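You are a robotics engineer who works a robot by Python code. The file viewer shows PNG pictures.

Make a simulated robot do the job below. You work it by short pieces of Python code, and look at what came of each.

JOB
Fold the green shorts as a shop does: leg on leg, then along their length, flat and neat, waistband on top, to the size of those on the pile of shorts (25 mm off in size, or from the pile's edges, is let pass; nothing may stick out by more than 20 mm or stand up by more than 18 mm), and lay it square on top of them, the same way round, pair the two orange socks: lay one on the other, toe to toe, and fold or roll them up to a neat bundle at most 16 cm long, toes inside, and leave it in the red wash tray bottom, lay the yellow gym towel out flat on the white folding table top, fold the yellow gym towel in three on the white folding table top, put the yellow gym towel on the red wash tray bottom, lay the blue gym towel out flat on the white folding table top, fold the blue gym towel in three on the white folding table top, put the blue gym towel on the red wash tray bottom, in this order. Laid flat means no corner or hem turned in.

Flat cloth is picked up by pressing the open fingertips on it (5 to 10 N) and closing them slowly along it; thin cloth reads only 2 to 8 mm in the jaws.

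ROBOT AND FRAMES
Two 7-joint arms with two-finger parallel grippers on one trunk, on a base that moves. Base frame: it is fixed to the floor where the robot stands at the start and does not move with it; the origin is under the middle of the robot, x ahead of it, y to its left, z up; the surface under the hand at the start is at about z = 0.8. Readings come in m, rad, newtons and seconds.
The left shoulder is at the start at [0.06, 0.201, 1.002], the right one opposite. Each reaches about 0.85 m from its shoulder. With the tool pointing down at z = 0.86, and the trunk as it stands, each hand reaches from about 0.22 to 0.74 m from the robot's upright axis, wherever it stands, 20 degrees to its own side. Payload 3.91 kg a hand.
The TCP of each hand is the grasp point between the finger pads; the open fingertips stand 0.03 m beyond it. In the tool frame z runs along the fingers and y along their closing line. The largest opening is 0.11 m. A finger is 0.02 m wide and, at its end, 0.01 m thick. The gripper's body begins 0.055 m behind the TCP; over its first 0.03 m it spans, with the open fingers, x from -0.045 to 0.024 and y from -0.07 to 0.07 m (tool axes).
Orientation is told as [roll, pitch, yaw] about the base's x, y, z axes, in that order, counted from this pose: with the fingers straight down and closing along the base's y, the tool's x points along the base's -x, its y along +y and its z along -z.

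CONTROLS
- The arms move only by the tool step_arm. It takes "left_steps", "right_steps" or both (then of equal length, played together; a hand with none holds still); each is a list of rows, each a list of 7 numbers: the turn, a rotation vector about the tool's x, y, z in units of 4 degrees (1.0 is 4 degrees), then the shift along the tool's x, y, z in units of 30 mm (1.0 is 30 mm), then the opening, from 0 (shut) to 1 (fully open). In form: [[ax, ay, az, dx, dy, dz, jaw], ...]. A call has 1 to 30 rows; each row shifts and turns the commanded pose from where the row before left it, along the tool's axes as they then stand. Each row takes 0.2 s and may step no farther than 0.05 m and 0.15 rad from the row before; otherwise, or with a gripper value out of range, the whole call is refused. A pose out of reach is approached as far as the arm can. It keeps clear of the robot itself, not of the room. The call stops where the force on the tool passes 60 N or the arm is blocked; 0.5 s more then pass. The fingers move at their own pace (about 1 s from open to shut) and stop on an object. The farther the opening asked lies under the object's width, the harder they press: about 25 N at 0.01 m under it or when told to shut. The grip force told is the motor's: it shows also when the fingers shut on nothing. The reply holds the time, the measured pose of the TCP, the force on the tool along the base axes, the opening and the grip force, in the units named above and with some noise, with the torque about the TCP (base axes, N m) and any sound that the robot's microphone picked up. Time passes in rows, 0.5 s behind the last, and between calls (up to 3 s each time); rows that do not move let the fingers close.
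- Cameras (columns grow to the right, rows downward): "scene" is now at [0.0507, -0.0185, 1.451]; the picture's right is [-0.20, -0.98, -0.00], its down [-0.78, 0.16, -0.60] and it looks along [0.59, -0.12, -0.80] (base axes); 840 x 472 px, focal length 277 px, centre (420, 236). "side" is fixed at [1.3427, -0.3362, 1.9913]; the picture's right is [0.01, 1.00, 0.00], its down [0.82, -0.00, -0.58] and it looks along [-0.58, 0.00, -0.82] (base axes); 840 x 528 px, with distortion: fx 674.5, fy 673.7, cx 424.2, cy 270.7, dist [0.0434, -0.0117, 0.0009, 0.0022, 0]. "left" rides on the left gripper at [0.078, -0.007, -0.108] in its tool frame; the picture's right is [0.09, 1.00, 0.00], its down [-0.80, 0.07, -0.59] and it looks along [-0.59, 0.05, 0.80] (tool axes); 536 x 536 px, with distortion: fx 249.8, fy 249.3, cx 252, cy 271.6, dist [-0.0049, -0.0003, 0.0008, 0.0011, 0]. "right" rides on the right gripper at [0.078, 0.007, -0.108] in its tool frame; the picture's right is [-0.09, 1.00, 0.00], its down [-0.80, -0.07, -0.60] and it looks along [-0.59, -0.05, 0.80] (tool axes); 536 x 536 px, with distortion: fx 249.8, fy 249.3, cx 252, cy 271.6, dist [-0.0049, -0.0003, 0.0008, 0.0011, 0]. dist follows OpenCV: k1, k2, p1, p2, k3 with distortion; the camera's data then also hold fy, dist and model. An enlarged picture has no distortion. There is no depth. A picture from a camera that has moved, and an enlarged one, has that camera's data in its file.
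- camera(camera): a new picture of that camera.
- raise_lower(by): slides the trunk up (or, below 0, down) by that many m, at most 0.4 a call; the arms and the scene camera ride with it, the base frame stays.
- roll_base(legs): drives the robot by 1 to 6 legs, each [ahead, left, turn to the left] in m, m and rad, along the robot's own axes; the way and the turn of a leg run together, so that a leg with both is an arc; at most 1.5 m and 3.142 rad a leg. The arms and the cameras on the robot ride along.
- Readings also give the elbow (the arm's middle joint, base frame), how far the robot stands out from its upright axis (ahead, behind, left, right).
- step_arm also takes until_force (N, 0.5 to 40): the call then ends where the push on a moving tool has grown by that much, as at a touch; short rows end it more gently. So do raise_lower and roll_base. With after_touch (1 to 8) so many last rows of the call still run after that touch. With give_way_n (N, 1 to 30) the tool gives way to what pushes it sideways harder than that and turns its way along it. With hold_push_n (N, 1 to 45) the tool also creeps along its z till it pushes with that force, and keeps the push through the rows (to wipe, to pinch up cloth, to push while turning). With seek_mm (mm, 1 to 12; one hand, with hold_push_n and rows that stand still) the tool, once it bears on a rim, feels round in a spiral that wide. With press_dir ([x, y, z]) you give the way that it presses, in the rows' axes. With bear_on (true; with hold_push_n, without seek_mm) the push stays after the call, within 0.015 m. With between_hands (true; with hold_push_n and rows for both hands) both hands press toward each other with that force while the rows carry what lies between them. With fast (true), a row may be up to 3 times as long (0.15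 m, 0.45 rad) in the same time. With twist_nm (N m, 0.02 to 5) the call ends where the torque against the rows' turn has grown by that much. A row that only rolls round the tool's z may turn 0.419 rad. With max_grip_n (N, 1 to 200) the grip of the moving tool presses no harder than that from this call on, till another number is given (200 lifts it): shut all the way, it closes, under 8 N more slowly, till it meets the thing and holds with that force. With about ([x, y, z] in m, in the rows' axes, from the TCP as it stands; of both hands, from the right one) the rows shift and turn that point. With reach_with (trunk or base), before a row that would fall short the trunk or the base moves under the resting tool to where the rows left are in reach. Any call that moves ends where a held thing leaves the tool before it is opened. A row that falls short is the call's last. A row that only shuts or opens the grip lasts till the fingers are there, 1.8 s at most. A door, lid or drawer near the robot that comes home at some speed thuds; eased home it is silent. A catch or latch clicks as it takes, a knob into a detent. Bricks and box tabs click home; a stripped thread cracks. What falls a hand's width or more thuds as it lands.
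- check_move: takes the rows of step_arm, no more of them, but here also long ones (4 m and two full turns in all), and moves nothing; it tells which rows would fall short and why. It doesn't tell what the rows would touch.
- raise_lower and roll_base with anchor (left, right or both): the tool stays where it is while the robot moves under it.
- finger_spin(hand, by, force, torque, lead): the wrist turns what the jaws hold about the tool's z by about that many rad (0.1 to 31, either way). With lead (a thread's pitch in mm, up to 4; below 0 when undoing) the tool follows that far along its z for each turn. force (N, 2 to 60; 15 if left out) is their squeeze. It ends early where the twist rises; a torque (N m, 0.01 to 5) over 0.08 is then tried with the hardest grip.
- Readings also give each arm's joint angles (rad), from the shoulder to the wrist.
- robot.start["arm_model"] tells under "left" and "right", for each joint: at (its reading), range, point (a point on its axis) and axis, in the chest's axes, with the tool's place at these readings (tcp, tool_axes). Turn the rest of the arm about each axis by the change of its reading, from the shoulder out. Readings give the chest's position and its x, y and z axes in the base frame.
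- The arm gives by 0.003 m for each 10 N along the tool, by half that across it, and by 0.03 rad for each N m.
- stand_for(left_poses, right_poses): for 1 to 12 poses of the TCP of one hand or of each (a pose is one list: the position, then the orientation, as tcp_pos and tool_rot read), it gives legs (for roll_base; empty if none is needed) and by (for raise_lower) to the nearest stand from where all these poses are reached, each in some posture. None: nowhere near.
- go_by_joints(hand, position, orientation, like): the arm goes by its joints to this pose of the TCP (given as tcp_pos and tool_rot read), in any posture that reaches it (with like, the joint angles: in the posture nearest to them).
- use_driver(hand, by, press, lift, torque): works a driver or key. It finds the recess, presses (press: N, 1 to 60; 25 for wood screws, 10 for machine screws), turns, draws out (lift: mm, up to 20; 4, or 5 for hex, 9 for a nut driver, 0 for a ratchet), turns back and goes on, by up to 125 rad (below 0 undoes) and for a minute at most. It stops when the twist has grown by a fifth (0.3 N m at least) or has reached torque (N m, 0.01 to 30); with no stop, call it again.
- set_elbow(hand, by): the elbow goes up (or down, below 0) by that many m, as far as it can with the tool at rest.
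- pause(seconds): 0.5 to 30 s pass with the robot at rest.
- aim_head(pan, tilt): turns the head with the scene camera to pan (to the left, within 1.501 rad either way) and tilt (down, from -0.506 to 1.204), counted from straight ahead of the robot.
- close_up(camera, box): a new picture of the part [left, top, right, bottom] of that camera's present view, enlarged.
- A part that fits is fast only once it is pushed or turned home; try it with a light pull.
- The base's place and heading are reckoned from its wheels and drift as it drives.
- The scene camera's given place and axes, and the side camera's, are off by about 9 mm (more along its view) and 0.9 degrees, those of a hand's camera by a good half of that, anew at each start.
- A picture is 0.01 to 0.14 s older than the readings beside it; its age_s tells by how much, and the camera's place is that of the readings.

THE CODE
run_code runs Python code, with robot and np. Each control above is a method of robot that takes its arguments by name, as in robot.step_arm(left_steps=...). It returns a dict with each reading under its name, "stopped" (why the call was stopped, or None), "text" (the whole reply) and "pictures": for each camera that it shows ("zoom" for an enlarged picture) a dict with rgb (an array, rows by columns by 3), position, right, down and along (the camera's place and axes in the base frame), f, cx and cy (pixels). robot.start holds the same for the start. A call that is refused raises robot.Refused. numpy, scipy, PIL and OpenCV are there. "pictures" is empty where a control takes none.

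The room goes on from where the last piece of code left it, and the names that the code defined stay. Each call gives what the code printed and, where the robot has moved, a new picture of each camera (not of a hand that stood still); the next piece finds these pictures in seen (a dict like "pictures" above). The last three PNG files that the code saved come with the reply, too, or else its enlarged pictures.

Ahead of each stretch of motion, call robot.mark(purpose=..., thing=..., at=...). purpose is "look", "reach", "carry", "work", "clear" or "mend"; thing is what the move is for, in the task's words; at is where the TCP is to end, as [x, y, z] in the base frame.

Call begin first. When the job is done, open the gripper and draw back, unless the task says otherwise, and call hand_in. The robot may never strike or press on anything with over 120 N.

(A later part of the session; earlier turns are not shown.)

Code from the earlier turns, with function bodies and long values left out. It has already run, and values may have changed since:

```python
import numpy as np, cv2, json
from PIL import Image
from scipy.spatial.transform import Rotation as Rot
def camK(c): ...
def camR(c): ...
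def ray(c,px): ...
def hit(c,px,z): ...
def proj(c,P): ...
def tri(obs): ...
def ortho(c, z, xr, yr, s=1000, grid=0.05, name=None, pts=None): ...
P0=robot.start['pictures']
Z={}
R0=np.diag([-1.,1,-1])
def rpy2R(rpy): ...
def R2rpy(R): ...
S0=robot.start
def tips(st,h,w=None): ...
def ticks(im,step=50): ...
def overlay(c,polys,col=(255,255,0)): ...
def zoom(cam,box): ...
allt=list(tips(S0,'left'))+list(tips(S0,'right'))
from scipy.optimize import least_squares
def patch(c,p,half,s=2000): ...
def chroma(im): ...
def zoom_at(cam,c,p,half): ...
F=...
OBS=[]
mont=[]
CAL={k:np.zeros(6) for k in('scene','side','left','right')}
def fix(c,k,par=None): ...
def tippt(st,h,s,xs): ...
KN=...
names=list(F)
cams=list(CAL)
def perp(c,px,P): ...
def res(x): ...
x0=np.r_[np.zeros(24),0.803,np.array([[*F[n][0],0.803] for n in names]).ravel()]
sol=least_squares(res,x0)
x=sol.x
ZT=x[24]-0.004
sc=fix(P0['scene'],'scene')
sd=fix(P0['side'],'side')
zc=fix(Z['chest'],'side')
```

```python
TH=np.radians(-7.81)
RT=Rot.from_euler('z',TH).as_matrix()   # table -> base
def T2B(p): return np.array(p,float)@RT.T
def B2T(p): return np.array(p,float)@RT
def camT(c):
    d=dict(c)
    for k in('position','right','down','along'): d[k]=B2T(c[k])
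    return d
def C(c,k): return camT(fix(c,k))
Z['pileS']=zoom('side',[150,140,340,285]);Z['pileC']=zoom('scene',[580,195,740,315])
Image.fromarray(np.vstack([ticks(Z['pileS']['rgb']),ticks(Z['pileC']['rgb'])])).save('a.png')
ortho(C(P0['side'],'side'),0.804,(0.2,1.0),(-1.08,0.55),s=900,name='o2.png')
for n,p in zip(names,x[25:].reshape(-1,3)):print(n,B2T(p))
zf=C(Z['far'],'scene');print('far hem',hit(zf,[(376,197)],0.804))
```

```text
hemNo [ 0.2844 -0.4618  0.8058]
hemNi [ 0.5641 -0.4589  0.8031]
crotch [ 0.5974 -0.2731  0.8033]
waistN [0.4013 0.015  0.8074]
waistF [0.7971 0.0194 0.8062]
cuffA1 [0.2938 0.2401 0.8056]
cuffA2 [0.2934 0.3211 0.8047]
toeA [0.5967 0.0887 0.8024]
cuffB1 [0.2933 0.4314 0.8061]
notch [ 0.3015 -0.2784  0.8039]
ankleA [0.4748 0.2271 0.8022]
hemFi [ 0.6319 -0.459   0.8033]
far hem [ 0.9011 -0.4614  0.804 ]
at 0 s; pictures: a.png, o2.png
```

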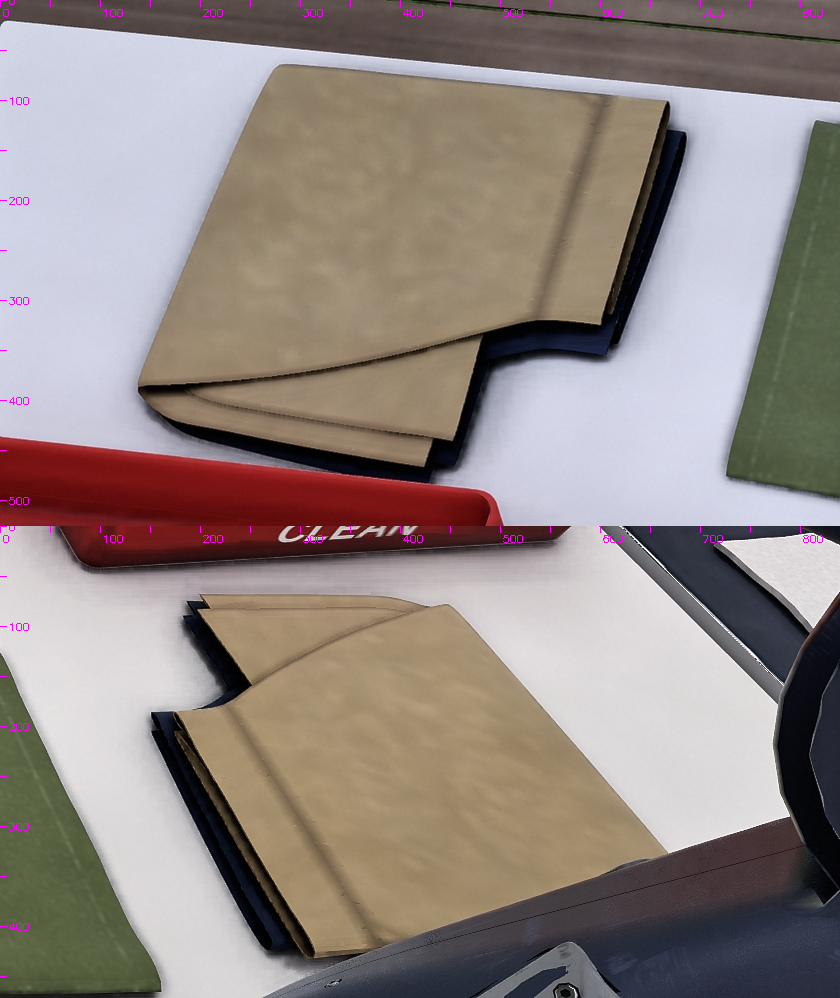

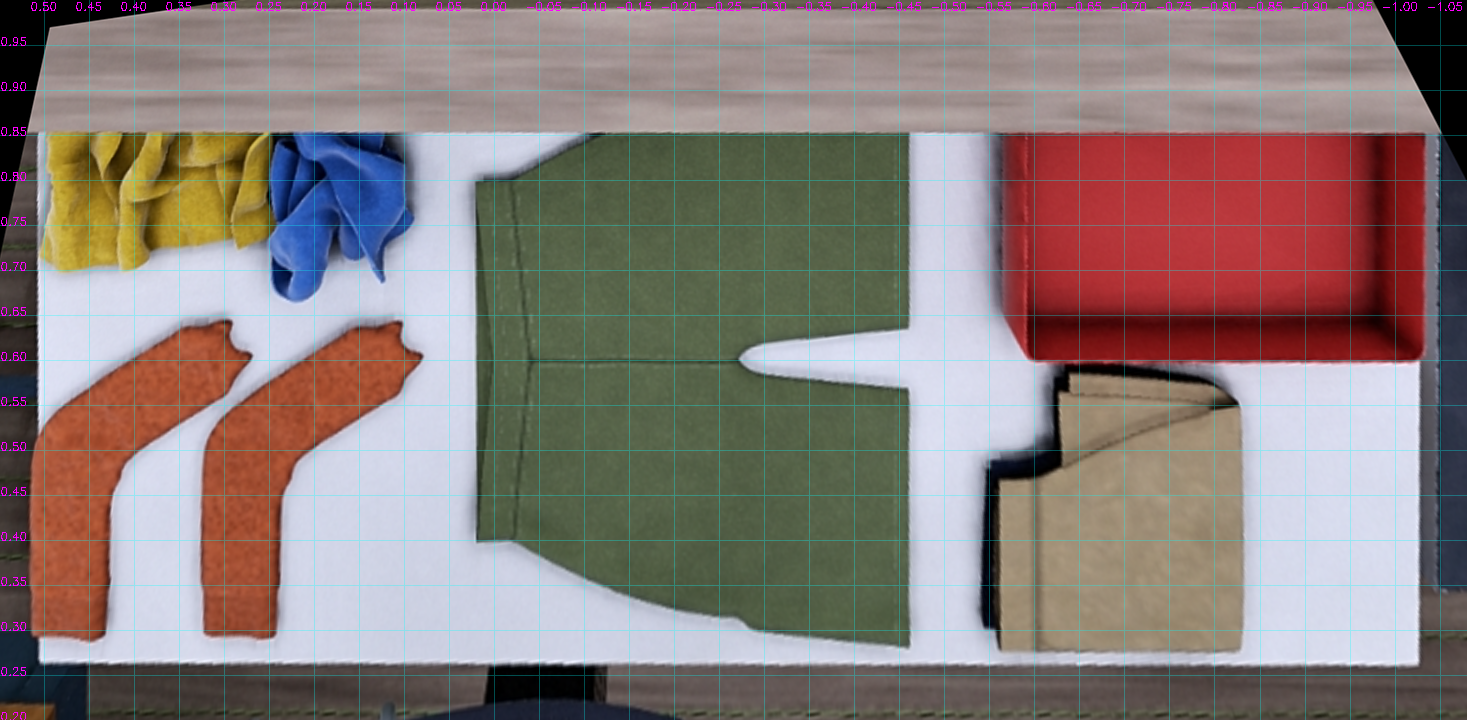

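```python
a=C(Z['pileS'],'side');b=C(Z['pileC'],'scene')
for n,p,q in[('wb far',(601,324),(176,186)),('wb near',(668,103),(313,425)),('crease far',(139,387),(447,79)),('hem up',(452,440),(201,84)),('hem low',(428,466),(201,69)),('navy wb far',(608,353),(152,187)),('wb seam far',(538,320),(224,180))]:
    print(n,tri([(a,p),(b,q)]))
print('crease near',hit(a,[(277,66),(270,75),(200,235)],0.835))
a=C(Z['right'],'side');b=C(Z['far'],'scene')
for n,p,q in[('tray rim NL',(455,289),(524,271)),('tray rim NR',(133,255),(818,252))]:
    print(n,tri([(a,p),(b,q)]))
print('tray rim far',hit(b,[(447,143),(560,139)],0.868))
print('tray bottom',hit(a,[(152,289),(443,317)],0.805),hit(b,[(475,176),(590,170)],0.805))
# railing: near top edge and far top edge
sdT=C(P0['side'],'side');scT=C(P0['scene'],'scene')
for zz in(0.95,1.0,1.05,1.1,1.15):
    print(zz,'side near edge',hit(sdT,[(420,405)],zz),'side far',hit(sdT,[(420,475)],zz),'scene near top',hit(b,[(100,113)],zz),'scene far top',hit(b,[(100,69)],zz),'scene lower',hit(b,[(100,138)],zz))
```

```text
wb far (array([ 0.4815, -0.5522,  0.8232]), [0.0, 0.0])
wb near (array([ 0.2968, -0.5522,  0.8234]), [0.0005, 0.0005])
crease far (array([ 0.5656, -0.8124,  0.8232]), [0.0017, 0.0017])
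hem up (array([ 0.5768, -0.619 ,  0.8214]), [0.0001, 0.0001])
hem low (array([ 0.5946, -0.6292,  0.8182]), [0.0001, 0.0001])
navy wb far (array([ 0.492 , -0.5473,  0.8083]), [0.0004, 0.0004])
wb seam far (array([ 0.484 , -0.5902,  0.8233]), [0.0007, 0.0007])
crease near [[ 0.308  -0.809   0.835 ]
 [ 0.3164 -0.811   0.835 ]
 [ 0.4541 -0.8109  0.835 ]]
tray rim NL (array([ 0.6434, -0.5622,  0.8729]), [0.0004, 0.0004])
tray rim NR (array([ 0.6476, -0.9714,  0.8738]), [0.0024, 0.0024])
tray rim far [[ 0.9459 -0.5724  0.868 ]
 [ 0.9418 -0.757   0.868 ]]
tray bottom [[ 0.6503 -0.9771  0.805 ]
 [ 0.6433 -0.5915  0.805 ]] [[ 0.942  -0.6429  0.805 ]
 [ 0.9424 -0.8426  0.805 ]]
0.95 side near edge [ 0.9124 -0.2166  0.95  ] side far [ 1.027  -0.2013  0.95  ] scene near top [ 0.9398 -0.0199  0.95  ] scene far top [ 1.0687 -0.0244  0.95  ] scene lower [ 0.875  -0.0176  0.95  ]
1.0 side near edge [ 0.9342 -0.2134  1.    ] side far [ 1.0433 -0.1988  1.    ] scene near top [ 0.8532 -0.0196  1.    ] scene far top [ 0.9695 -0.0237  1.    ] scene lower [ 0.7947 -0.0175  1.    ]
1.05 side near edge [ 0.9561 -0.2103  1.05  ] side far [ 1.0596 -0.1964  1.05  ] scene near top [ 0.7666 -0.0193  1.05  ] scene far top [ 0.8703 -0.023   1.05  ] scene lower [ 0.7144 -0.0174  1.05  ]
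1.1 side near edge [ 0.9779 -0.2071  1.1   ] side far [ 1.0759 -0.194   1.1   ] scene near top [ 0.6799 -0.019   1.1   ] scene far top [ 0.7711 -0.0222  1.1   ] scene lower [ 0.6341 -0.0174  1.1   ]
1.15 side near edge [ 0.9997 -0.2039  1.15  ] side far [ 1.0923 -0.1915  1.15  ] scene near top [ 0.5933 -0.0187  1.15  ] scene far top [ 0.6719 -0.0215  1.15  ] scene lower [ 0.5538 -0.0173  1.15  ]
at 0 s; pictures: none, as the robot has not moved
```

```python
AM=robot.start['arm_model']
def fk(h,q):
    m=AM[h];R=np.eye(3);t=np.zeros(3);pts=[];axs=[]
    for a,p,ax,qq in zip(m['at'],m['point'],m['axis'],q):
        p=np.array(p);ax=np.array(ax)/np.linalg.norm(ax)
        pts.append(R@p+t);axs.append(R@ax)
        Ri=Rot.from_rotvec(ax*(qq-a)).as_matrix();t=t+R@(p-Ri@p);R=R@Ri
    return R@np.array(m['tcp'])+t,R@np.array(m['tool_axes']).T,np.array(pts),np.array(axs)
def ik(h,p,R,q0,iters=60):
    q=np.array(q0,float);rg=np.array(AM[h]['range']);mid=rg.mean(1);sp=(rg[:,1]-rg[:,0])/2
    for i in range(iters):
        pp,RR,pts,axs=fk(h,q)
        e=np.r_[p-pp,0.3*Rot.from_matrix(R@RR.T).as_rotvec()]
        J=np.vstack([np.cross(axs,pp-pts).T,0.3*axs.T])
        Ji=J.T@np.linalg.inv(J@J.T+1e-4*np.eye(6))
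        g=-0.15*((q-mid)/sp)**7
        dq=Ji@e+(np.eye(7)-Ji@J)@g
        dq*=min(1,0.3/np.abs(dq).max());q=np.clip(q+dq,rg[:,0]+.02,rg[:,1]-.02)
        if np.linalg.norm(e)<2e-4 and i>4:break
    return q,np.linalg.norm(e),pts
def rot(ax,deg): return Rot.from_rotvec(np.array(ax,float)/np.linalg.norm(ax)*np.radians(deg)).as_matrix()
def ori(yaw=0,lean=0,toward=0):
    # table frame: yaw about vertical, then fingers lean by `lean` deg toward heading `toward` (0=+u, 90=+v)
    t=np.radians(toward)
    return rot([np.sin(t),-np.cos(t),0],lean)@rot([0,0,1],yaw)@R0
def oriv(yaw,lu,lv):
    l=np.hypot(lu,lv); return ori(yaw,l,np.degrees(np.arctan2(lv,lu)))
def tcp_from_tip(tip,R,d=0.03): return np.array(tip,float)-R[:,2]*d
def simik(h,poses,stand,q0=None,every=1):
    # stand=(u,v,heading_deg in table frame,chest z)
    Rc=rot([0,0,1],stand[2]);o=np.array([stand[0],stand[1],stand[3]])
    q=np.array(AM[h]['at'] if q0 is None else q0)
    for i,(p,R) in enumerate([x[:2] for x in poses]):
        q,e,pts=ik(h,Rc.T@(p-o),Rc.T@R,q)
        if i%every==0 or e>1e-3 or i==len(poses)-1: print(h,i,np.round(q,2),'err %.4f'%e,'elbow',np.round(Rc@pts[3]+o,2))
    return q
UC=0.598
def fold1(h,n=36):
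    out=[]
    r,v,sg,l0=(0.186,-0.008,-1,35) if h=='left' else (0.298,-0.435,1,38)
    for s in np.linspace(0,1,n+1):
        a=np.pi*s
        tip=np.array([UC+r*np.cos(a),v,0.804+r*0.96*np.sin(a)+0.006*s])
        k=np.clip(s/0.6,0,1)
        R=oriv(sg*175*s,l0*(1-k),sg*35*k)
        out.append((tcp_from_tip(tip,R),R))
    return out
for h in('left','right'): simik(h,fold1(h),(0.045,-0.22,7.8,1.0065),every=4)
rt=C(P0['right'],'right')
for zz in(0.1,0.2,0.3,0.4):print(zz,hit(rt,[(240,14),(320,22),(400,25)],zz))
print('leg',hit(scT,[(315,392),(300,388)],0.0),hit(scT,[(232,360),(305,353)],0.4))
```

```text
left 0 [-0.17  1.16 -0.11  0.99 -0.46  0.46  0.27] err 0.0002 elbow [0.38 0.03 1.15]
left 4 [-0.07  1.08  0.14  0.87 -0.45  0.77 -0.2 ] err 0.0000 elbow [0.37 0.07 1.16]
left 8 [-0.    0.99  0.29  0.84 -0.41  1.02 -0.59] err 0.0000 elbow [0.35 0.09 1.18]
left 12 [ 0.08  0.88  0.42  0.91 -0.36  1.19 -0.93] err 0.0000 elbow [0.32 0.12 1.2 ]
left 16 [ 0.21  0.77  0.55  1.06 -0.28  1.28 -1.26] err 0.0000 elbow [0.29 0.15 1.21]
left 20 [ 0.38  0.69  0.68  1.25 -0.2   1.32 -1.6 ] err 0.0000 elbow [0.25 0.18 1.22]
left 24 [ 0.59  0.62  0.82  1.5  -0.18  1.24 -1.95] err 0.0000 elbow [0.21 0.21 1.22]
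left 28 [ 0.82  0.62  1.01  1.74 -0.28  1.11 -2.26] err 0.0000 elbow [0.18 0.23 1.21]
left 32 [ 1.02  0.81  1.21  1.9  -0.57  1.04 -2.43] err 0.0000 elbow [0.17 0.28 1.15]
left 36 [ 1.13  1.14  1.34  1.96 -0.97  1.12 -2.56] err 0.0000 elbow [0.16 0.31 1.04]
right 0 [ 0.22  1.25  0.16  0.6  -0.64  0.62  0.19] err 0.0001 elbow [ 0.45 -0.47  1.08]
right 4 [ 0.22  1.16  0.34  0.41 -0.57  1.01 -0.31] err 0.0000 elbow [ 0.45 -0.48  1.11]
right 8 [ 0.23  1.01  0.44  0.41 -0.51  1.3  -0.67] err 0.0000 elbow [ 0.42 -0.49  1.15]
right 12 [ 0.32  0.78  0.53  0.64 -0.41  1.45 -0.95] err 0.0000 elbow [ 0.37 -0.53  1.2 ]
right 16 [ 0.51  0.53  0.65  0.96 -0.24  1.51 -1.24] err 0.0000 elbow [ 0.3  -0.57  1.25]
right 20 [ 0.82  0.3   0.78  1.31  0.    1.51 -1.65] err 0.0000 elbow [ 0.22 -0.58  1.28]
right 24 [ 1.15  0.01  0.81  1.69  0.26  1.46 -2.28] err 0.0000 elbow [ 0.15 -0.53  1.32]
right 28 [ 1.02 -0.17  0.45  2.04  0.34  1.35 -2.92] err 0.0001 elbow [ 0.11 -0.48  1.33]
right 32 [-0.79 -0.49 -1.19  2.31 -0.21  1.05 -2.83] err 0.0002 elbow [ 0.05 -0.62  1.25]
right 36 [-1.1  -1.1  -1.49  2.41 -0.95  1.12 -2.68] err 0.0000 elbow [ 0.04 -0.73  1.06]
0.1 [[ 0.1358 -0.222   0.1   ]
 [ 0.1408  0.0436  0.1   ]
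 [ 0.1332  0.3119  0.1   ]]
0.2 [[ 0.1528 -0.2178  0.2   ]
 [ 0.1575  0.0248  0.2   ]
 [ 0.1505  0.2698  0.2   ]]
0.3 [[ 0.1699 -0.2137  0.3   ]
 [ 0.1741  0.006   0.3   ]
 [ 0.1678  0.2278  0.3   ]]
0.4 [[ 0.187  -0.2095  0.4   ]
 [ 0.1908 -0.0128  0.4   ]
 [ 0.1851  0.1858  0.4   ]]
leg [[0.2997 0.4651 0.    ]
 [0.3217 0.5381 0.    ]] [[0.3577 0.6493 0.4   ]
 [0.3623 0.3897 0.4   ]]
at 0 s; pictures: none, as the robot has not moved
```

```python
print(hit(sc,[(330,398),(370,381),(410,371),(455,367),(490,369)],0.845))
def foldpose(h,s):
    r,v,sg,l0=(0.186,-0.03,-1,38) if h=='left' else (0.298,-0.412,1,43)
    a=np.pi*s
    tip=np.array([UC+r*np.cos(a),v,0.808+r*0.96*np.sin(a)+0.004*s])
    hd=sg*(20+55*s)
    R=ori(sg*(20+135*s),l0+(30-l0)*s,hd)
    return tcp_from_tip(tip,R),R
for stand in[(0.04,-0.24,7.8),(0.04,-0.22,12)]:
  for h in('left','right'):
    q=simik(h,[foldpose(h,s) for s in np.linspace(0,0.45,10)],(*stand,1.0065),every=3)
    simik(h,[foldpose(h,s) for s in np.linspace(0.55,1,10)],(stand[0]-0.09,stand[1],stand[2],1.0065),q0=q,every=3)
```

```text
[[ 0.1641  0.1348  0.845 ]
 [ 0.1775  0.0557  0.845 ]
 [ 0.1788 -0.0263  0.845 ]
 [ 0.1669 -0.1184  0.845 ]
 [ 0.1482 -0.1874  0.845 ]]
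left 0 [ 0.04  1.16  0.19  0.95 -0.36  0.49 -0.34] err 0.0000 elbow [0.37 0.07 1.13]
left 3 [ 0.09  1.02  0.35  0.96 -0.39  0.71 -0.67] err 0.0000 elbow [0.34 0.09 1.16]
left 6 [ 0.18  0.83  0.49  1.12 -0.4   0.83 -0.98] err 0.0000 elbow [0.3  0.12 1.2 ]
left 9 [ 0.33  0.63  0.64  1.37 -0.36  0.88 -1.29] err 0.0000 elbow [0.24 0.15 1.24]
left 0 [ 0.3   0.77  0.69  1.15 -0.41  1.04 -1.52] err 0.0000 elbow [0.18 0.15 1.21]
left 3 [ 0.51  0.66  0.82  1.49 -0.41  0.95 -1.84] err 0.0000 elbow [0.14 0.18 1.22]
left 6 [ 0.7   0.71  0.93  1.71 -0.51  0.87 -2.14] err 0.0000 elbow [0.12 0.21 1.2 ]
left 9 [ 0.79  0.93  0.99  1.75 -0.78  0.86 -2.37] err 0.0000 elbow [0.14 0.24 1.13]
right 0 [ 0.31  1.27  0.4   0.6  -0.51  0.57 -0.35] err 0.0000 elbow [ 0.45 -0.51  1.06]
right 3 [ 0.31  1.04  0.52  0.67 -0.5   0.85 -0.66] err 0.0000 elbow [ 0.42 -0.53  1.13]
right 6 [ 0.42  0.72  0.65  0.96 -0.45  0.99 -0.91] err 0.0000 elbow [ 0.35 -0.57  1.21]
right 9 [ 0.69  0.37  0.85  1.35 -0.27  1.04 -1.23] err 0.0000 elbow [ 0.24 -0.6   1.27]
right 0 [ 0.7   0.41  0.9   1.3  -0.29  1.12 -1.45] err 0.0000 elbow [ 0.16 -0.6   1.26]
right 3 [ 1.26  0.02  1.11  1.79  0.19  1.01 -2.15] err 0.0000 elbow [ 0.05 -0.55  1.32]
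right 6 [ 1.14 -0.1   0.79  2.19  0.39  0.84 -2.85] err 0.0001 elbow [ 0.03 -0.52  1.33]
right 7 [ 1.08 -0.    0.7   2.28  0.34  0.71 -2.98] err 0.0041 elbow [ 0.05 -0.54  1.32]
right 9 [ 1.31  0.43  0.96  2.35 -0.35  0.43 -2.72] err 0.0001 elbow [ 0.1  -0.65  1.25]
left 0 [-0.07  1.24  0.2   0.85 -0.39  0.53 -0.3 ] err 0.0000 elbow [0.36 0.07 1.11]
left 3 [-0.03  1.1   0.35  0.87 -0.41  0.74 -0.64] err 0.0000 elbow [0.34 0.1  1.15]
left 6 [ 0.05  0.91  0.48  1.05 -0.42  0.85 -0.94] err 0.0000 elbow [0.3  0.13 1.19]
left 9 [ 0.19  0.71  0.62  1.32 -0.4   0.89 -1.23] err 0.0000 elbow [0.24 0.16 1.23]
left 0 [ 0.16  0.84  0.67  1.09 -0.44  1.04 -1.48] err 0.0000 elbow [0.19 0.15 1.2 ]
left 3 [ 0.36  0.73  0.8   1.44 -0.44  0.95 -1.78] err 0.0000 elbow [0.14 0.19 1.21]
left 6 [ 0.53  0.77  0.89  1.67 -0.55  0.86 -2.07] err 0.0000 elbow [0.12 0.22 1.19]
left 9 [ 0.62  0.97  0.94  1.71 -0.79  0.85 -2.33] err 0.0000 elbow [0.14 0.25 1.13]
right 0 [ 0.43  1.18  0.37  0.71 -0.43  0.53 -0.41] err 0.0002 elbow [ 0.45 -0.51  1.08]
right 3 [ 0.45  0.95  0.51  0.76 -0.43  0.81 -0.71] err 0.0000 elbow [ 0.42 -0.53  1.15]
right 6 [ 0.56  0.64  0.65  1.02 -0.38  0.98 -0.97] err 0.0000 elbow [ 0.35 -0.56  1.22]
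right 9 [ 0.88  0.29  0.87  1.38 -0.16  1.04 -1.35] err 0.0000 elbow [ 0.24 -0.57  1.28]
right 0 [ 0.89  0.33  0.91  1.33 -0.18  1.13 -1.56] err 0.0000 elbow [ 0.16 -0.57  1.27]
right 3 [ 1.35 -0.11  0.95  1.81  0.37  1.09 -2.37] err 0.0000 elbow [ 0.06 -0.48  1.33]
right 6 [ 1.03 -0.15  0.48  2.19  0.42  0.91 -2.98] err 0.0002 elbow [ 0.04 -0.48  1.33]
right 7 [ 0.19 -0.07 -0.37  2.28  0.33  0.77 -2.98] err 0.0318 elbow [ 0.05 -0.52  1.32]
right 8 [ 1.42  0.08  0.82  2.34  0.32  0.63 -2.98] err 0.0901 elbow [ 0.08 -0.54  1.31]
right 9 [ 1.67  0.45  1.17  2.35 -0.39  0.5  -2.77] err 0.0002 elbow [ 0.09 -0.64  1.24]
at 0 s; pictures: none, as the robot has not moved
```

```python
ST=dict(robot.start)
def upd(r):
    global ST
    for k,v in r.items():
        if k not in('pictures',): ST[k]=v
    return r
def brief(r=None):
    r=ST if r is None else r
    if r.get('stopped'): print('STOPPED',r['stopped'])
    for h in('left','right'):
        p,R=pose(h)
        print(h,'tipT',p+R[:,2]*0.03,'z',R[:,2].round(2),'w',ST[h+'_gripper_width'],'F',ST[h+'_wrist_force'],'q',np.round(ST[h+'_joint angles'],2))
    print('base',ST['robot x, y, heading'],'chest z',ST['chest position'][2],'t',ST['clock'])
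# odometry -> table frame (may be re-registered after drives)
REG=np.zeros(3)
def _RT(): return Rot.from_euler('z',TH+REG[2]).as_matrix()
def T2B(p): return np.array(p,float)@_RT().T+np.array([REG[0],REG[1],0])
def B2T(p): return (np.array(p,float)-np.array([REG[0],REG[1],0]))@_RT()
def C(c,k):
    d=fix(c,k)
    if k=='side':
        for n in('position','right','down','along'): d[n]=np.array(d[n])@RT
    else:
        d['position']=B2T(d['position'])
        for n in('right','down','along'): d[n]=np.array(d[n])@_RT()
    return d
def pose(h): return B2T(ST[h+'_tcp_pos']),_RT().T@rpy2R(ST[h+'_tool_rot'])
def mark(purpose,thing,at): robot.mark(purpose=purpose,thing=thing,at=[round(float(x),3) for x in T2B(at)])
def baseT():
    x,y,th=ST['robot x, y, heading'];p=B2T([x,y,0]);return p[0],p[1],np.degrees(th-TH-REG[2])
def drive(u,v,hd,**kw):
    u0,v0,h0=baseT();dth=np.radians(hd-h0)
    d=rot([0,0,1],-h0)@np.array([u-u0,v-v0,0])
    if abs(dth)>1e-3:
        A=np.array([[np.sin(dth),-(1-np.cos(dth))],[1-np.cos(dth),np.sin(dth)]])/dth
        d[:2]=np.linalg.solve(A,d[:2])
    return upd(robot.roll_base(legs=[[float(d[0]),float(d[1]),float(dth)]],**kw))
mark('reach','green shorts',[0.87,-0.43,0.83])
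r=drive(0.048,-0.24,7.81)
print(r['text']);print(baseT())
```

```text
clock: 6.2
left_tcp_pos: [0.453, -0.1591, 1.0654]
left_tool_rot: [0.002, 0.0, 0.002]
left_wrist_force: [0.3, -0.3, 0.4]
left_torque: [0.03, 0.05, 0.01]
left_gripper_width: 0.1102
left_gripper_force: 0.1
left_joint angles: [-0.574, 0.436, -0.073, 1.475, -0.278, 1.412, 0.574]
left_elbow: [0.192, 0.008, 1.317]
right_tcp_pos: [0.3982, -0.4487, 1.1428]
right_tool_rot: [0.002, 0.0, 0.0]
right_wrist_force: [0.2, 0.3, -0.1]
right_torque: [-0.05, 0.02, -0.01]
right_gripper_width: 0.1102
right_gripper_force: 0.0
right_joint angles: [-0.024, 0.079, 0.288, 1.52, -0.354, 1.651, 0.305]
right_elbow: [0.1, -0.542, 1.319]
trunk travel left (down, up): [-0.446, 0.144]
robot x, y, heading: [0.0102, -0.2258, -0.001]
stands out: [0.49, 0.29, 0.3, 0.39]
chest position: [0.014, -0.2257, 1.0063]
chest axes: [[1.0, 0.001, -0.0015], [-0.001, 1.0, 0.0004], [0.0015, -0.0004, 1.0]]
head pan, tilt: [-0.201, 0.925]
stops so far: 1
stopped in leg 1: the robot was blocked (the scanner: something stands in the base's way); the commanded pose is now the measured one
(np.float64(0.04078900691310065), np.float64(-0.2223194479010845), np.float64(7.752704220486917))
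at 6 s; pictures: scene, right, left, side
```

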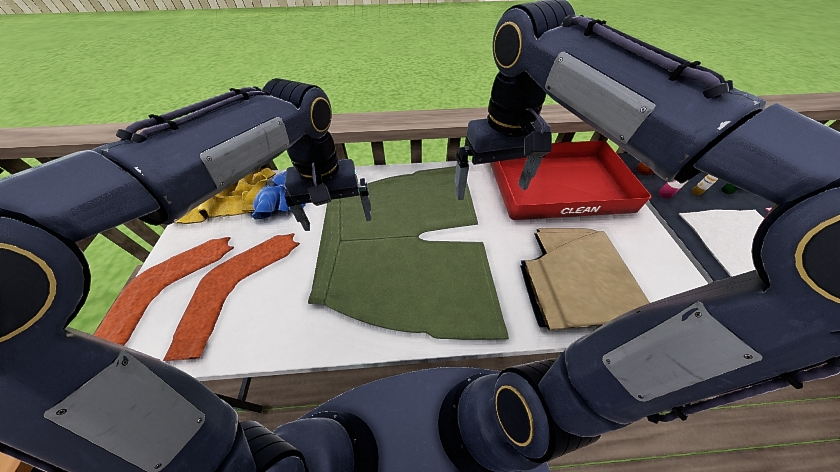

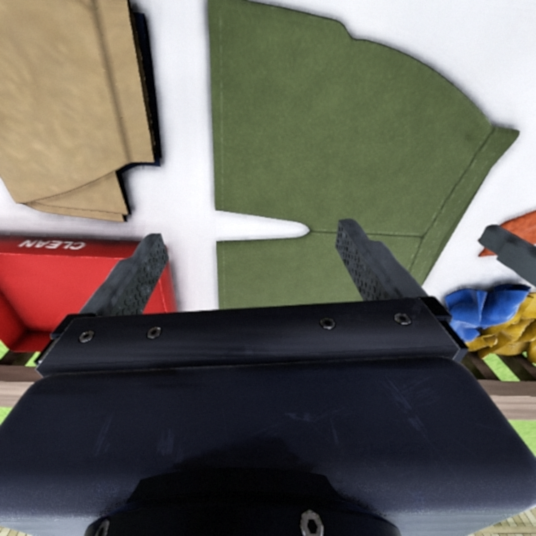

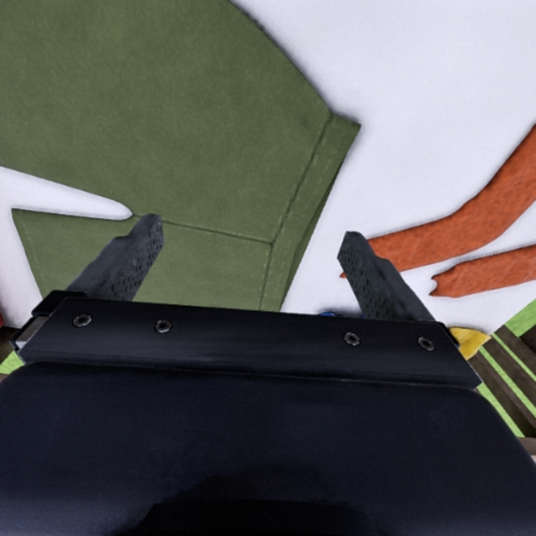

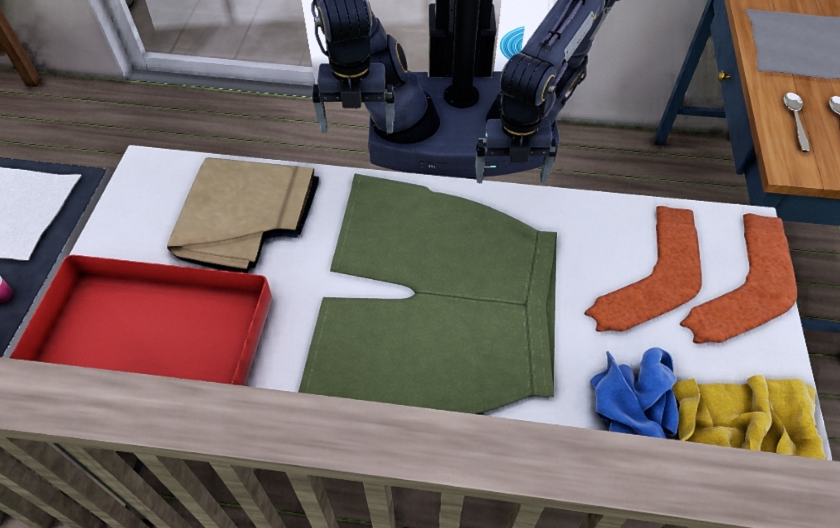

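```python
def zoomT(cam,p,half):
    c=C(robot.camera(camera=cam)['pictures'][cam],cam) if cam not in seen_cache else seen_cache[cam]
    seen_cache[cam]=c
    return C(zoom_at(cam,c,np.array(p,float),half),cam)
def register(pts,cams=('scene',),apply=True,hs=0.025,search=0.055):
    global REG,seen_cache
    seen_cache={}
    A=[];B=[]
    for p in pts:
        p=np.array([p[0],p[1],p[2] if len(p)>2 else 0.804])
        ref=chroma(patch(zoomT('side',p,search),p,hs))
        for k in cams:
            z=zoomT(k,p,search); m=cv2.matchTemplate(chroma(patch(z,p,search)),ref,cv2.TM_CCOEFF_NORMED)
            _,s,_,loc=cv2.minMaxLoc(m);off=(np.array(loc)-(search-hs)*2000)/2000
            d=np.array([-off[1],-off[0]]);print(k,p[:2],round(s,2),d)
            if s>0.85:A.append(p[:2]);B.append(p[:2]+d)
    A=np.array(A);B=np.array(B);ca,cb=A.mean(0),B.mean(0)
    a=A-ca;b=B-cb;th=np.arctan2((a[:,0]*b[:,1]-a[:,1]*b[:,0]).sum(),(a*b).sum())
    R2=rot([0,0,1],np.degrees(th))[:2,:2];t=cb-R2@ca
    print('dth deg',np.degrees(th),'shift at centre',cb-ca,'res',np.abs(A@R2.T+t-B).max())
    if apply:
        o=T2B([t[0],t[1],0]);REG=np.array([o[0],o[1],REG[2]+th]);print('REG',REG,'base',baseT())
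    seen_cache={}
register([(0.2844,-0.4618),(0.5641,-0.459),(0.597,-0.28),(0.40,0.015),(0.3015,-0.278),(0.597,0.089),(0.294,0.24)],cams=('scene',),apply=False)
register([(0.5641,-0.459),(0.597,-0.28),(0.40,0.015),(0.3015,-0.278)],cams=('right','left'),apply=False)
z=zoomT('scene',[0.88,-0.43,0.804],0.09);ortho(z,0.804,(0.8,0.96),(-0.52,-0.34),s=4000,grid=0.01,name='a.png')
z=robot.close_up(camera='scene',box=[160,150,310,235])
```

```text
scene [ 0.2844 -0.4618] 0.9 [0.002 0.005]
scene [ 0.5641 -0.459 ] 0.98 [-0.0035  0.0055]
scene [ 0.597 -0.28 ] 0.97 [-0.003  0.005]
scene [0.4   0.015] 0.95 [0.006  0.0075]
scene [ 0.3015 -0.278 ] 0.99 [-0.002   0.0045]
scene [0.597 0.089] 0.98 [-0.0045  0.004 ]
scene [0.294 0.24 ] 0.98 [0.003 0.004]
dth deg -0.20807074195409275 shift at centre [-0.0003  0.0051] res 0.0056422975182339186
right [ 0.5641 -0.459 ] 0.99 [-0.0025  0.0055]
left [ 0.5641 -0.459 ] 0.98 [-0.0045  0.0035]
right [ 0.597 -0.28 ] 0.98 [-0.002  0.004]
left [ 0.597 -0.28 ] 0.86 [-0.004  0.003]
right [0.4   0.015] 0.96 [0.0055 0.016 ]
left [0.4   0.015] 0.97 [0.003 0.007]
right [ 0.3015 -0.278 ] 0.99 [-0.0015  0.004 ]
left [ 0.3015 -0.278 ] 1.0 [ 0.026  -0.0285]
dth deg 0.1816618716612872 shift at centre [0.0025 0.0018] res 0.029792185469825705
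at 6 s; pictures: a.png
```

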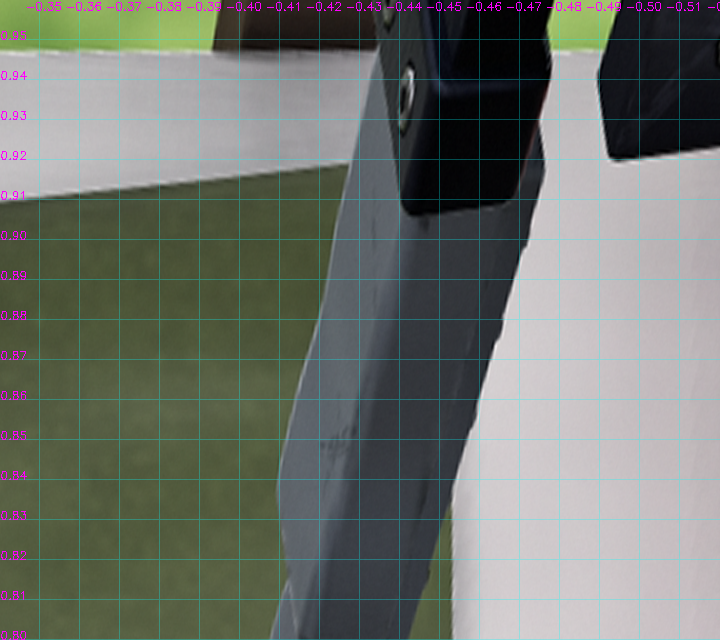

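```python
REG[:2]=T2B([-0.002,0.0047,0])[:2]
from scipy.spatial.transform import Slerp
JAW={'left':1.0,'right':1.0}
def rows_from(h,path,start=None):
    p,R=pose(h) if start is None else start;rows=[]
    for q,Q,j in path:
        rv=Rot.from_matrix(R.T@Q).as_rotvec();d=R.T@(np.array(q)-p)
        rows.append([*map(float,np.degrees(rv)/4),*map(float,d/0.03),float(np.clip(j,0,1))]);p,R=np.array(q),Q
    return rows
def ease(n,a=0.25,i=True,o=True):
    t=(np.arange(n)+.5)/n;v=np.ones(n)
    if i:v=np.minimum(v,np.clip(t/a,0.12,1))
    if o:v=np.minimum(v,np.clip((1-t)/a,0.12,1))
    return np.cumsum(v)/v.sum()
def slerp(R1,R2,s): return R1@Rot.from_rotvec(Rot.from_matrix(R1.T@R2).as_rotvec()*s).as_matrix()
def tip(h):
    p,R=pose(h);return p+R[:,2]*0.03
def seg(h,tipto,Rto=None,jaw=None,n=None,ctrl=None,start=None,i=True,o=True,vmax=0.045,jspan=(0,1),rspan=(0,1)):
    # fingertip path (Bezier with optional control points), eased
    if start is None: p,R=pose(h);j0=JAW[h]
    else: p,R,j0=start
    t0=p+R[:,2]*0.03;Rto=R if Rto is None else Rto;jaw=j0 if jaw is None else jaw
    P=[t0]+[np.array(c,float) for c in(ctrl or [])]+[np.array(tipto,float)]
    def bez(s):
        Q=list(P)
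        while len(Q)>1:Q=[a*(1-s)+b*s for a,b in zip(Q[:-1],Q[1:])]
        return Q[0]
    def mk(n):
        out=[]
        for s in ease(n,i=i,o=o):
            Q=slerp(R,Rto,np.clip((s-rspan[0])/(rspan[1]-rspan[0]),0,1));out.append((tcp_from_tip(bez(s),Q),Q,j0+(jaw-j0)*np.clip((s-jspan[0])/(jspan[1]-jspan[0]),0,1)))
        return out
    if n is not None:return mk(n)
    for n in range(2,120):
        out=mk(n);r=np.array(rows_from(h,out,(p,R)))
        if np.linalg.norm(r[:,3:6],axis=1).max()*0.03<vmax and np.radians(np.linalg.norm(r[:,:3],axis=1).max()*4)<0.14:return out
def pad(paths):
    n=max(len(p) for p in paths.values())
    return {h:p+[p[-1]]*(n-len(p)) for h,p in paths.items()}
def chk(**paths):
    paths=pad(paths)
    rr={h+'_steps':rows_from(h,p) for h,p in paths.items()}
    n=len(next(iter(paths.values())))
    if n>30:
        k=int(np.ceil(n/30));rr={h+'_steps':rows_from(h,p[::-1][::k][::-1]) for h,p in paths.items()}
    print(n,'rows:',robot.check_move(**rr)['text'])
def go(left=None,right=None,show=True,**kw):
    paths=pad({h:p for h,p in(('left',left),('right',right)) if p})
    rows={h:rows_from(h,p) for h,p in paths.items()};n=len(next(iter(rows.values())))
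    for a in range(0,n,30):
        r=upd(robot.step_arm(**{h+'_steps':x[a:a+30] for h,x in rows.items()},**kw))
        for h in rows:JAW[h]=rows[h][min(a+29,n-1)][6]
        if r['stopped']:break
    if show:
        brief(r)
        for h,p in paths.items():
            q,Q=pose(h);print(' ',h,'miss mm',np.round((q-p[-1][0])*1000,1),'deg %.1f'%np.degrees(Rot.from_matrix(Q.T@p[-1][1]).magnitude()))
    return r
def both(**spec):
    # same number of rows for both hands
    n=max(len(seg(h,**s)) for h,s in spec.items())
    return {h:seg(h,n=n,**s) for h,s in spec.items()}
RL=ori(-20,38,-20);RR=ori(15,45,15)
GL=np.array([0.786,-0.009,0.808]);GR=np.array([0.901,-0.433,0.808])
pp=both(left=dict(tipto=GL+[-0.015,0.005,0.035],Rto=RL,jaw=0.37,ctrl=[[0.68,0.03,1.0]]),right=dict(tipto=GR+[-0.015,-0.004,0.035],Rto=RR,jaw=0.37,ctrl=[[0.72,-0.43,1.0]]))
chk(**pp)
chk(left=pp['left']+[(tcp_from_tip(GL-[0,0,0.006],RL),RL,0.37)],right=pp['right']+[(tcp_from_tip(GR-[0,0,0.006],RR),RR,0.37)])
simik('right',[(tcp_from_tip(GR,RR),RR)],(*baseT(),1.0063))
```

```text
16 rows: every row is in reach
17 rows: every row is in reach
right 0 [ 0.34  1.24  0.37  0.66 -0.53  0.49 -0.27] err 0.0000 elbow [ 0.45 -0.51  1.07]
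at 6 s; pictures: scene, side
```

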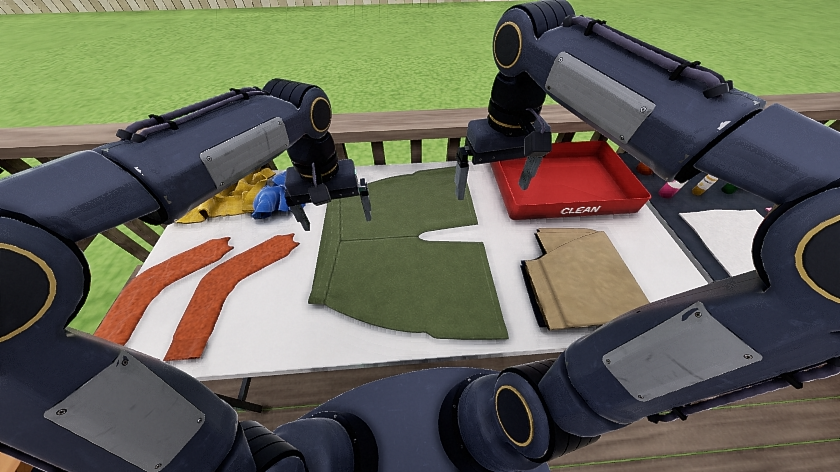

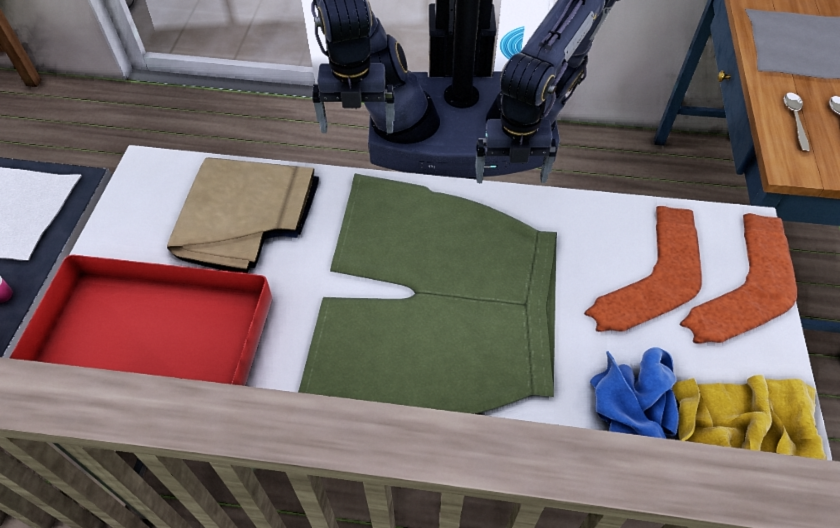

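```python
mark('reach','green shorts',GR)
r=go(**pp)
print(r['text'])
```

```text
left tipT [ 0.771  -0.0044  0.8422] z [ 0.58 -0.21 -0.79] w 0.0403 F [0.3, -0.2, 0.4] q [ 0.03  1.04  0.14  1.06 -0.27  0.48 -0.39]
right tipT [ 0.8864 -0.4377  0.8423] z [ 0.68  0.18 -0.71] w 0.0403 F [0.2, 0.3, 0.2] q [ 0.33  1.1   0.28  0.83 -0.46  0.44 -0.24]
base [0.0102, -0.2259, -0.001] chest z 1.0063 t 10.4
  left miss mm [ 0.  -0.4 -0.7] deg 0.2
  right miss mm [ 0.4 -0.6 -0.7] deg 0.3
clock: 10.4
left_tcp_pos: [0.7456, -0.0956, 0.8659]
left_tool_rot: [-0.002, -0.661, -0.485]
left_wrist_force: [0.3, -0.2, 0.4]
left_torque: [0.05, 0.06, 0.02]
left_gripper_width: 0.0403
left_gripper_force: 0.0
left_joint angles: [0.033, 1.037, 0.141, 1.063, -0.267, 0.482, -0.387]
left_elbow: [0.363, 0.044, 1.161]
right_tcp_pos: [0.7963, -0.5517, 0.8635]
right_tool_rot: [-0.005, -0.785, 0.126]
right_wrist_force: [0.2, 0.3, 0.2]
right_torque: [-0.02, 0.03, -0.04]
right_gripper_width: 0.0403
right_gripper_force: 0.1
right_joint angles: [0.333, 1.098, 0.279, 0.833, -0.457, 0.442, -0.241]
right_elbow: [0.357, -0.572, 1.113]
left joints allow a turn about the tool's z of: [2.967, -4.189]
right joints allow a turn about the tool's z of: [3.84, -2.967]
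the trunk leant on something, up to 11 N
trunk travel left (down, up): [-0.446, 0.144]
robot x, y, heading: [0.0102, -0.2259, -0.001]
stands out: [0.81, 0.29, 0.34, 0.42]
chest position: [0.0147, -0.2256, 1.0063]
chest axes: [[1.0, 0.001, -0.0021], [-0.001, 1.0, 0.0003], [0.0021, -0.0003, 1.0]]
head pan, tilt: [-0.201, 0.925]
stops so far: 1
at 10 s; pictures: scene, right, left, side
```

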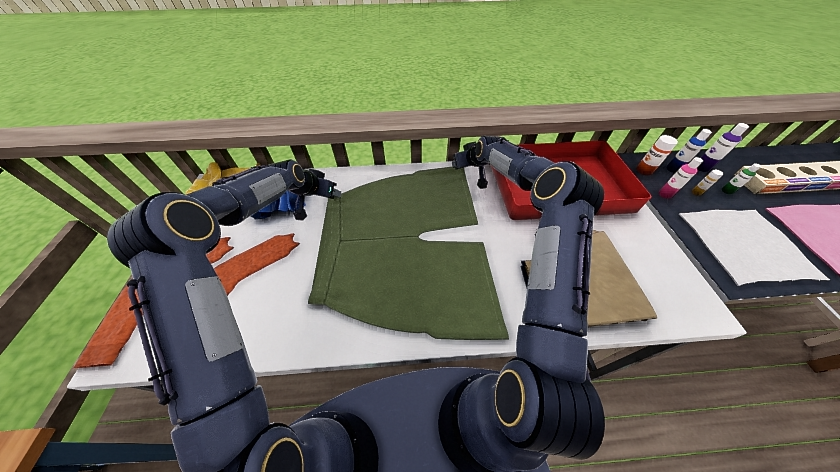

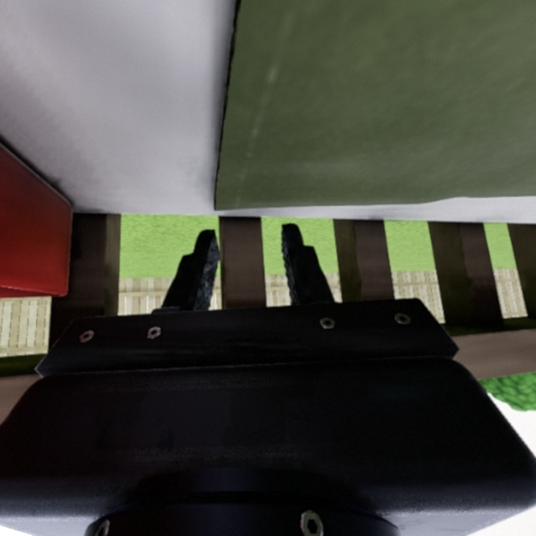

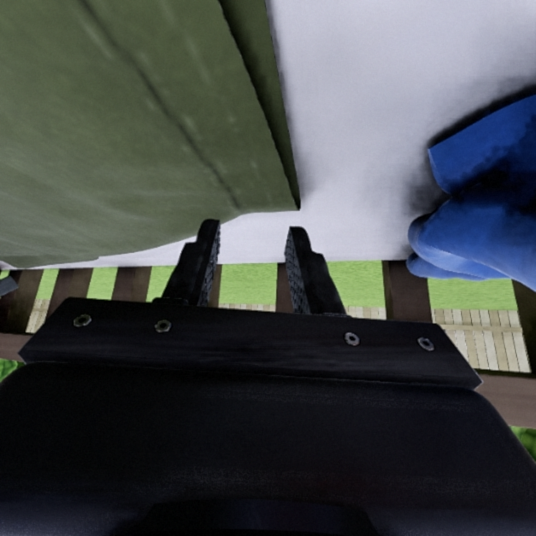

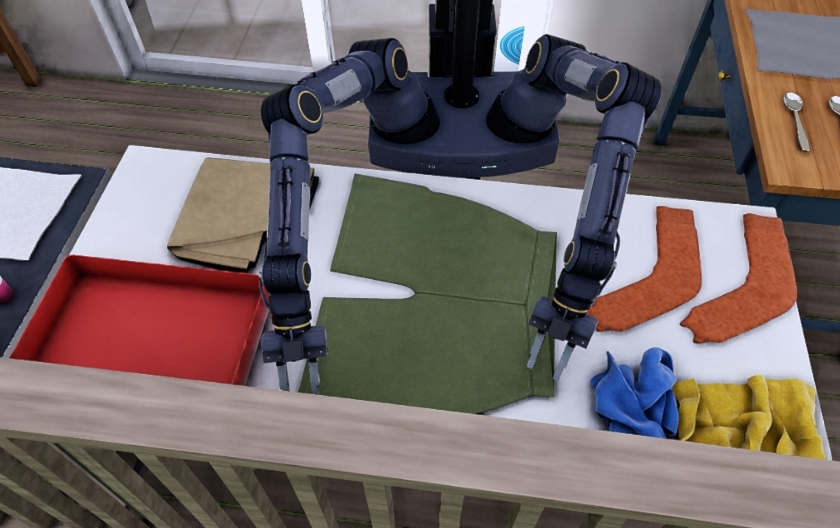

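```python
mark('mend','trunk touching the table edge',pose('right')[0])
r=upd(robot.roll_base(legs=[[-0.011,0,0]],anchor='both'))
print(r['text']);brief();print(baseT())
```

```text
clock: 11.5
left_tcp_pos: [0.7464, -0.0961, 0.8666]
left_tool_rot: [-0.002, -0.66, -0.483]
left_wrist_force: [0.9, 0.0, 0.1]
left_torque: [0.01, 0.1, -0.03]
left_gripper_width: 0.0403
left_gripper_force: 0.0
left_joint angles: [0.033, 1.061, 0.15, 1.005, -0.265, 0.513, -0.396]
left_elbow: [0.357, 0.042, 1.154]
right_tcp_pos: [0.7967, -0.5521, 0.8637]
right_tool_rot: [-0.004, -0.784, 0.124]
right_wrist_force: [0.2, -0.1, 0.2]
right_torque: [0.01, 0.03, 0.01]
right_gripper_width: 0.0403
right_gripper_force: 0.0
right_joint angles: [0.321, 1.129, 0.288, 0.763, -0.454, 0.48, -0.255]
right_elbow: [0.352, -0.567, 1.105]
the trunk leant on something, up to 11 N
trunk travel left (down, up): [-0.446, 0.144]
robot x, y, heading: [0.0058, -0.2254, 0.002]
stands out: [0.83, 0.29, 0.34, 0.42]
chest position: [0.0064, -0.2271, 1.0065]
chest axes: [[1.0, 0.001, -0.0045], [-0.001, 1.0, 0.0017], [0.0045, -0.0017, 1.0]]
head pan, tilt: [-0.201, 0.925]
stops so far: 1
left tipT [ 0.7718 -0.0048  0.8429] z [ 0.58 -0.21 -0.79] w 0.0403 F [0.9, 0.0, 0.1] q [ 0.03  1.06  0.15  1.   -0.26  0.51 -0.4 ]
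right tipT [ 0.8868 -0.4381  0.8425] z [ 0.68  0.18 -0.71] w 0.0403 F [0.2, -0.1, 0.2] q [ 0.32  1.13  0.29  0.76 -0.45  0.48 -0.26]
base [0.0058, -0.2254, 0.002] chest z 1.0065 t 11.5
(np.float64(0.038375465308105275), np.float64(-0.22722106759500058), np.float64(7.924591559026164))
at 11 s; pictures: scene, side
```

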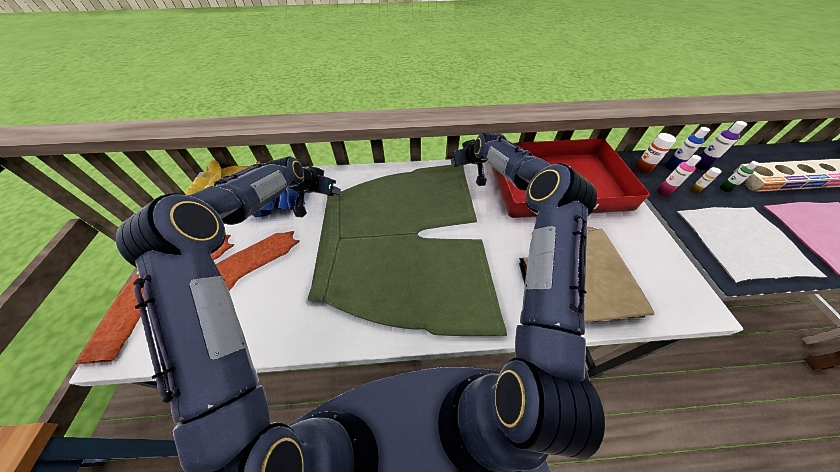

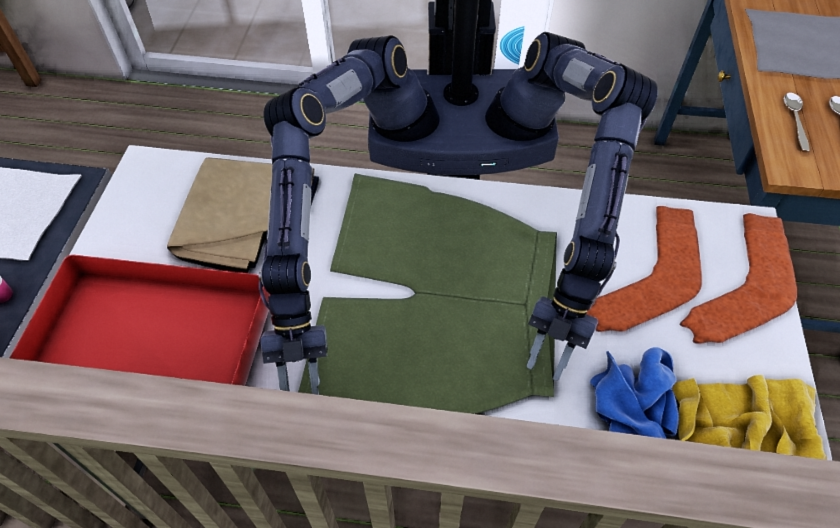

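```python
zr=C(zoom('right',[170,150,350,270]),'right');zl=C(zoom('left',[170,150,350,270]),'left')
Image.fromarray(np.hstack([ticks(zr['rgb']),ticks(zl['rgb'])])).save('a.png')
zs=C(zoom('scene',[425,135,505,190]),'scene')
Image.fromarray(ticks(zs['rgb'])).save('b.png')
```

```text
at 11 s; pictures: a.png, b.png
```

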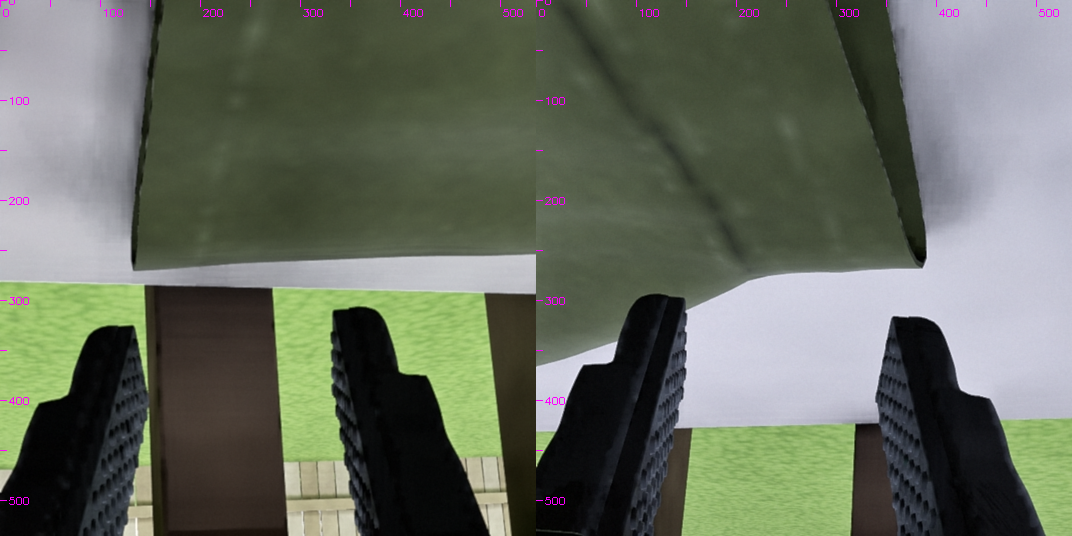

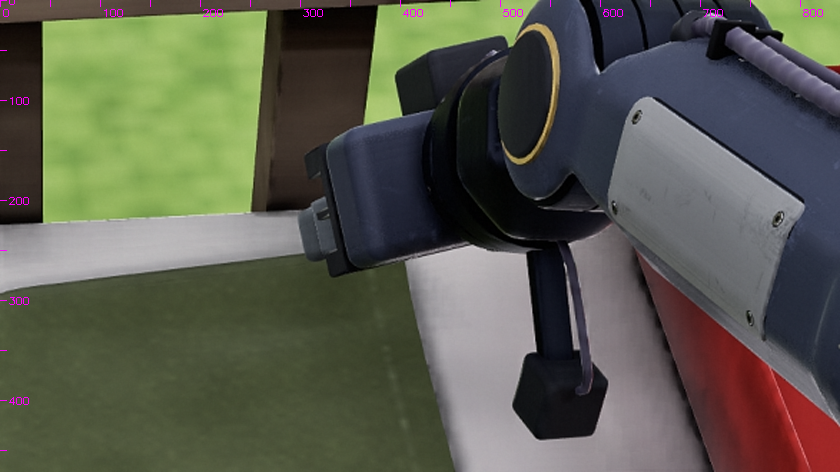

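```python
for zz in(0.804,0.807,0.81):
    print(zz,'hem',hit(zr,[(134,269),(155,50),(400,258)],zz).ravel(),'scene',hit(zs,[(295,254),(402,262)],zz).ravel())
    print(zz,'waist',hit(zl,[(388,267),(360,50),(215,279)],zz).ravel())
```

```text
0.804 hem [ 0.9334 -0.4572  0.804   0.8437 -0.4586  0.804   0.9203 -0.3827  0.804 ] scene [ 0.919  -0.4136  0.804   0.9099 -0.4588  0.804 ]
0.804 waist [ 0.8118  0.0196  0.804   0.7386  0.0221  0.804   0.8104 -0.0281  0.804 ]
0.807 hem [ 0.9264 -0.4576  0.807   0.8398 -0.4591  0.807   0.9137 -0.3858  0.807 ] scene [ 0.9152 -0.4128  0.807   0.9062 -0.4578  0.807 ]
0.807 waist [ 0.8066  0.0202  0.807   0.7355  0.0226  0.807   0.8053 -0.0261  0.807 ]
0.81 hem [ 0.9193 -0.4581  0.81    0.8359 -0.4595  0.81    0.9071 -0.3889  0.81  ] scene [ 0.9115 -0.412   0.81    0.9025 -0.4569  0.81  ]
0.81 waist [ 0.8014  0.0207  0.81    0.7324  0.023   0.81    0.8001 -0.0242  0.81  ]
at 11 s; pictures: none, as the robot has not moved
```

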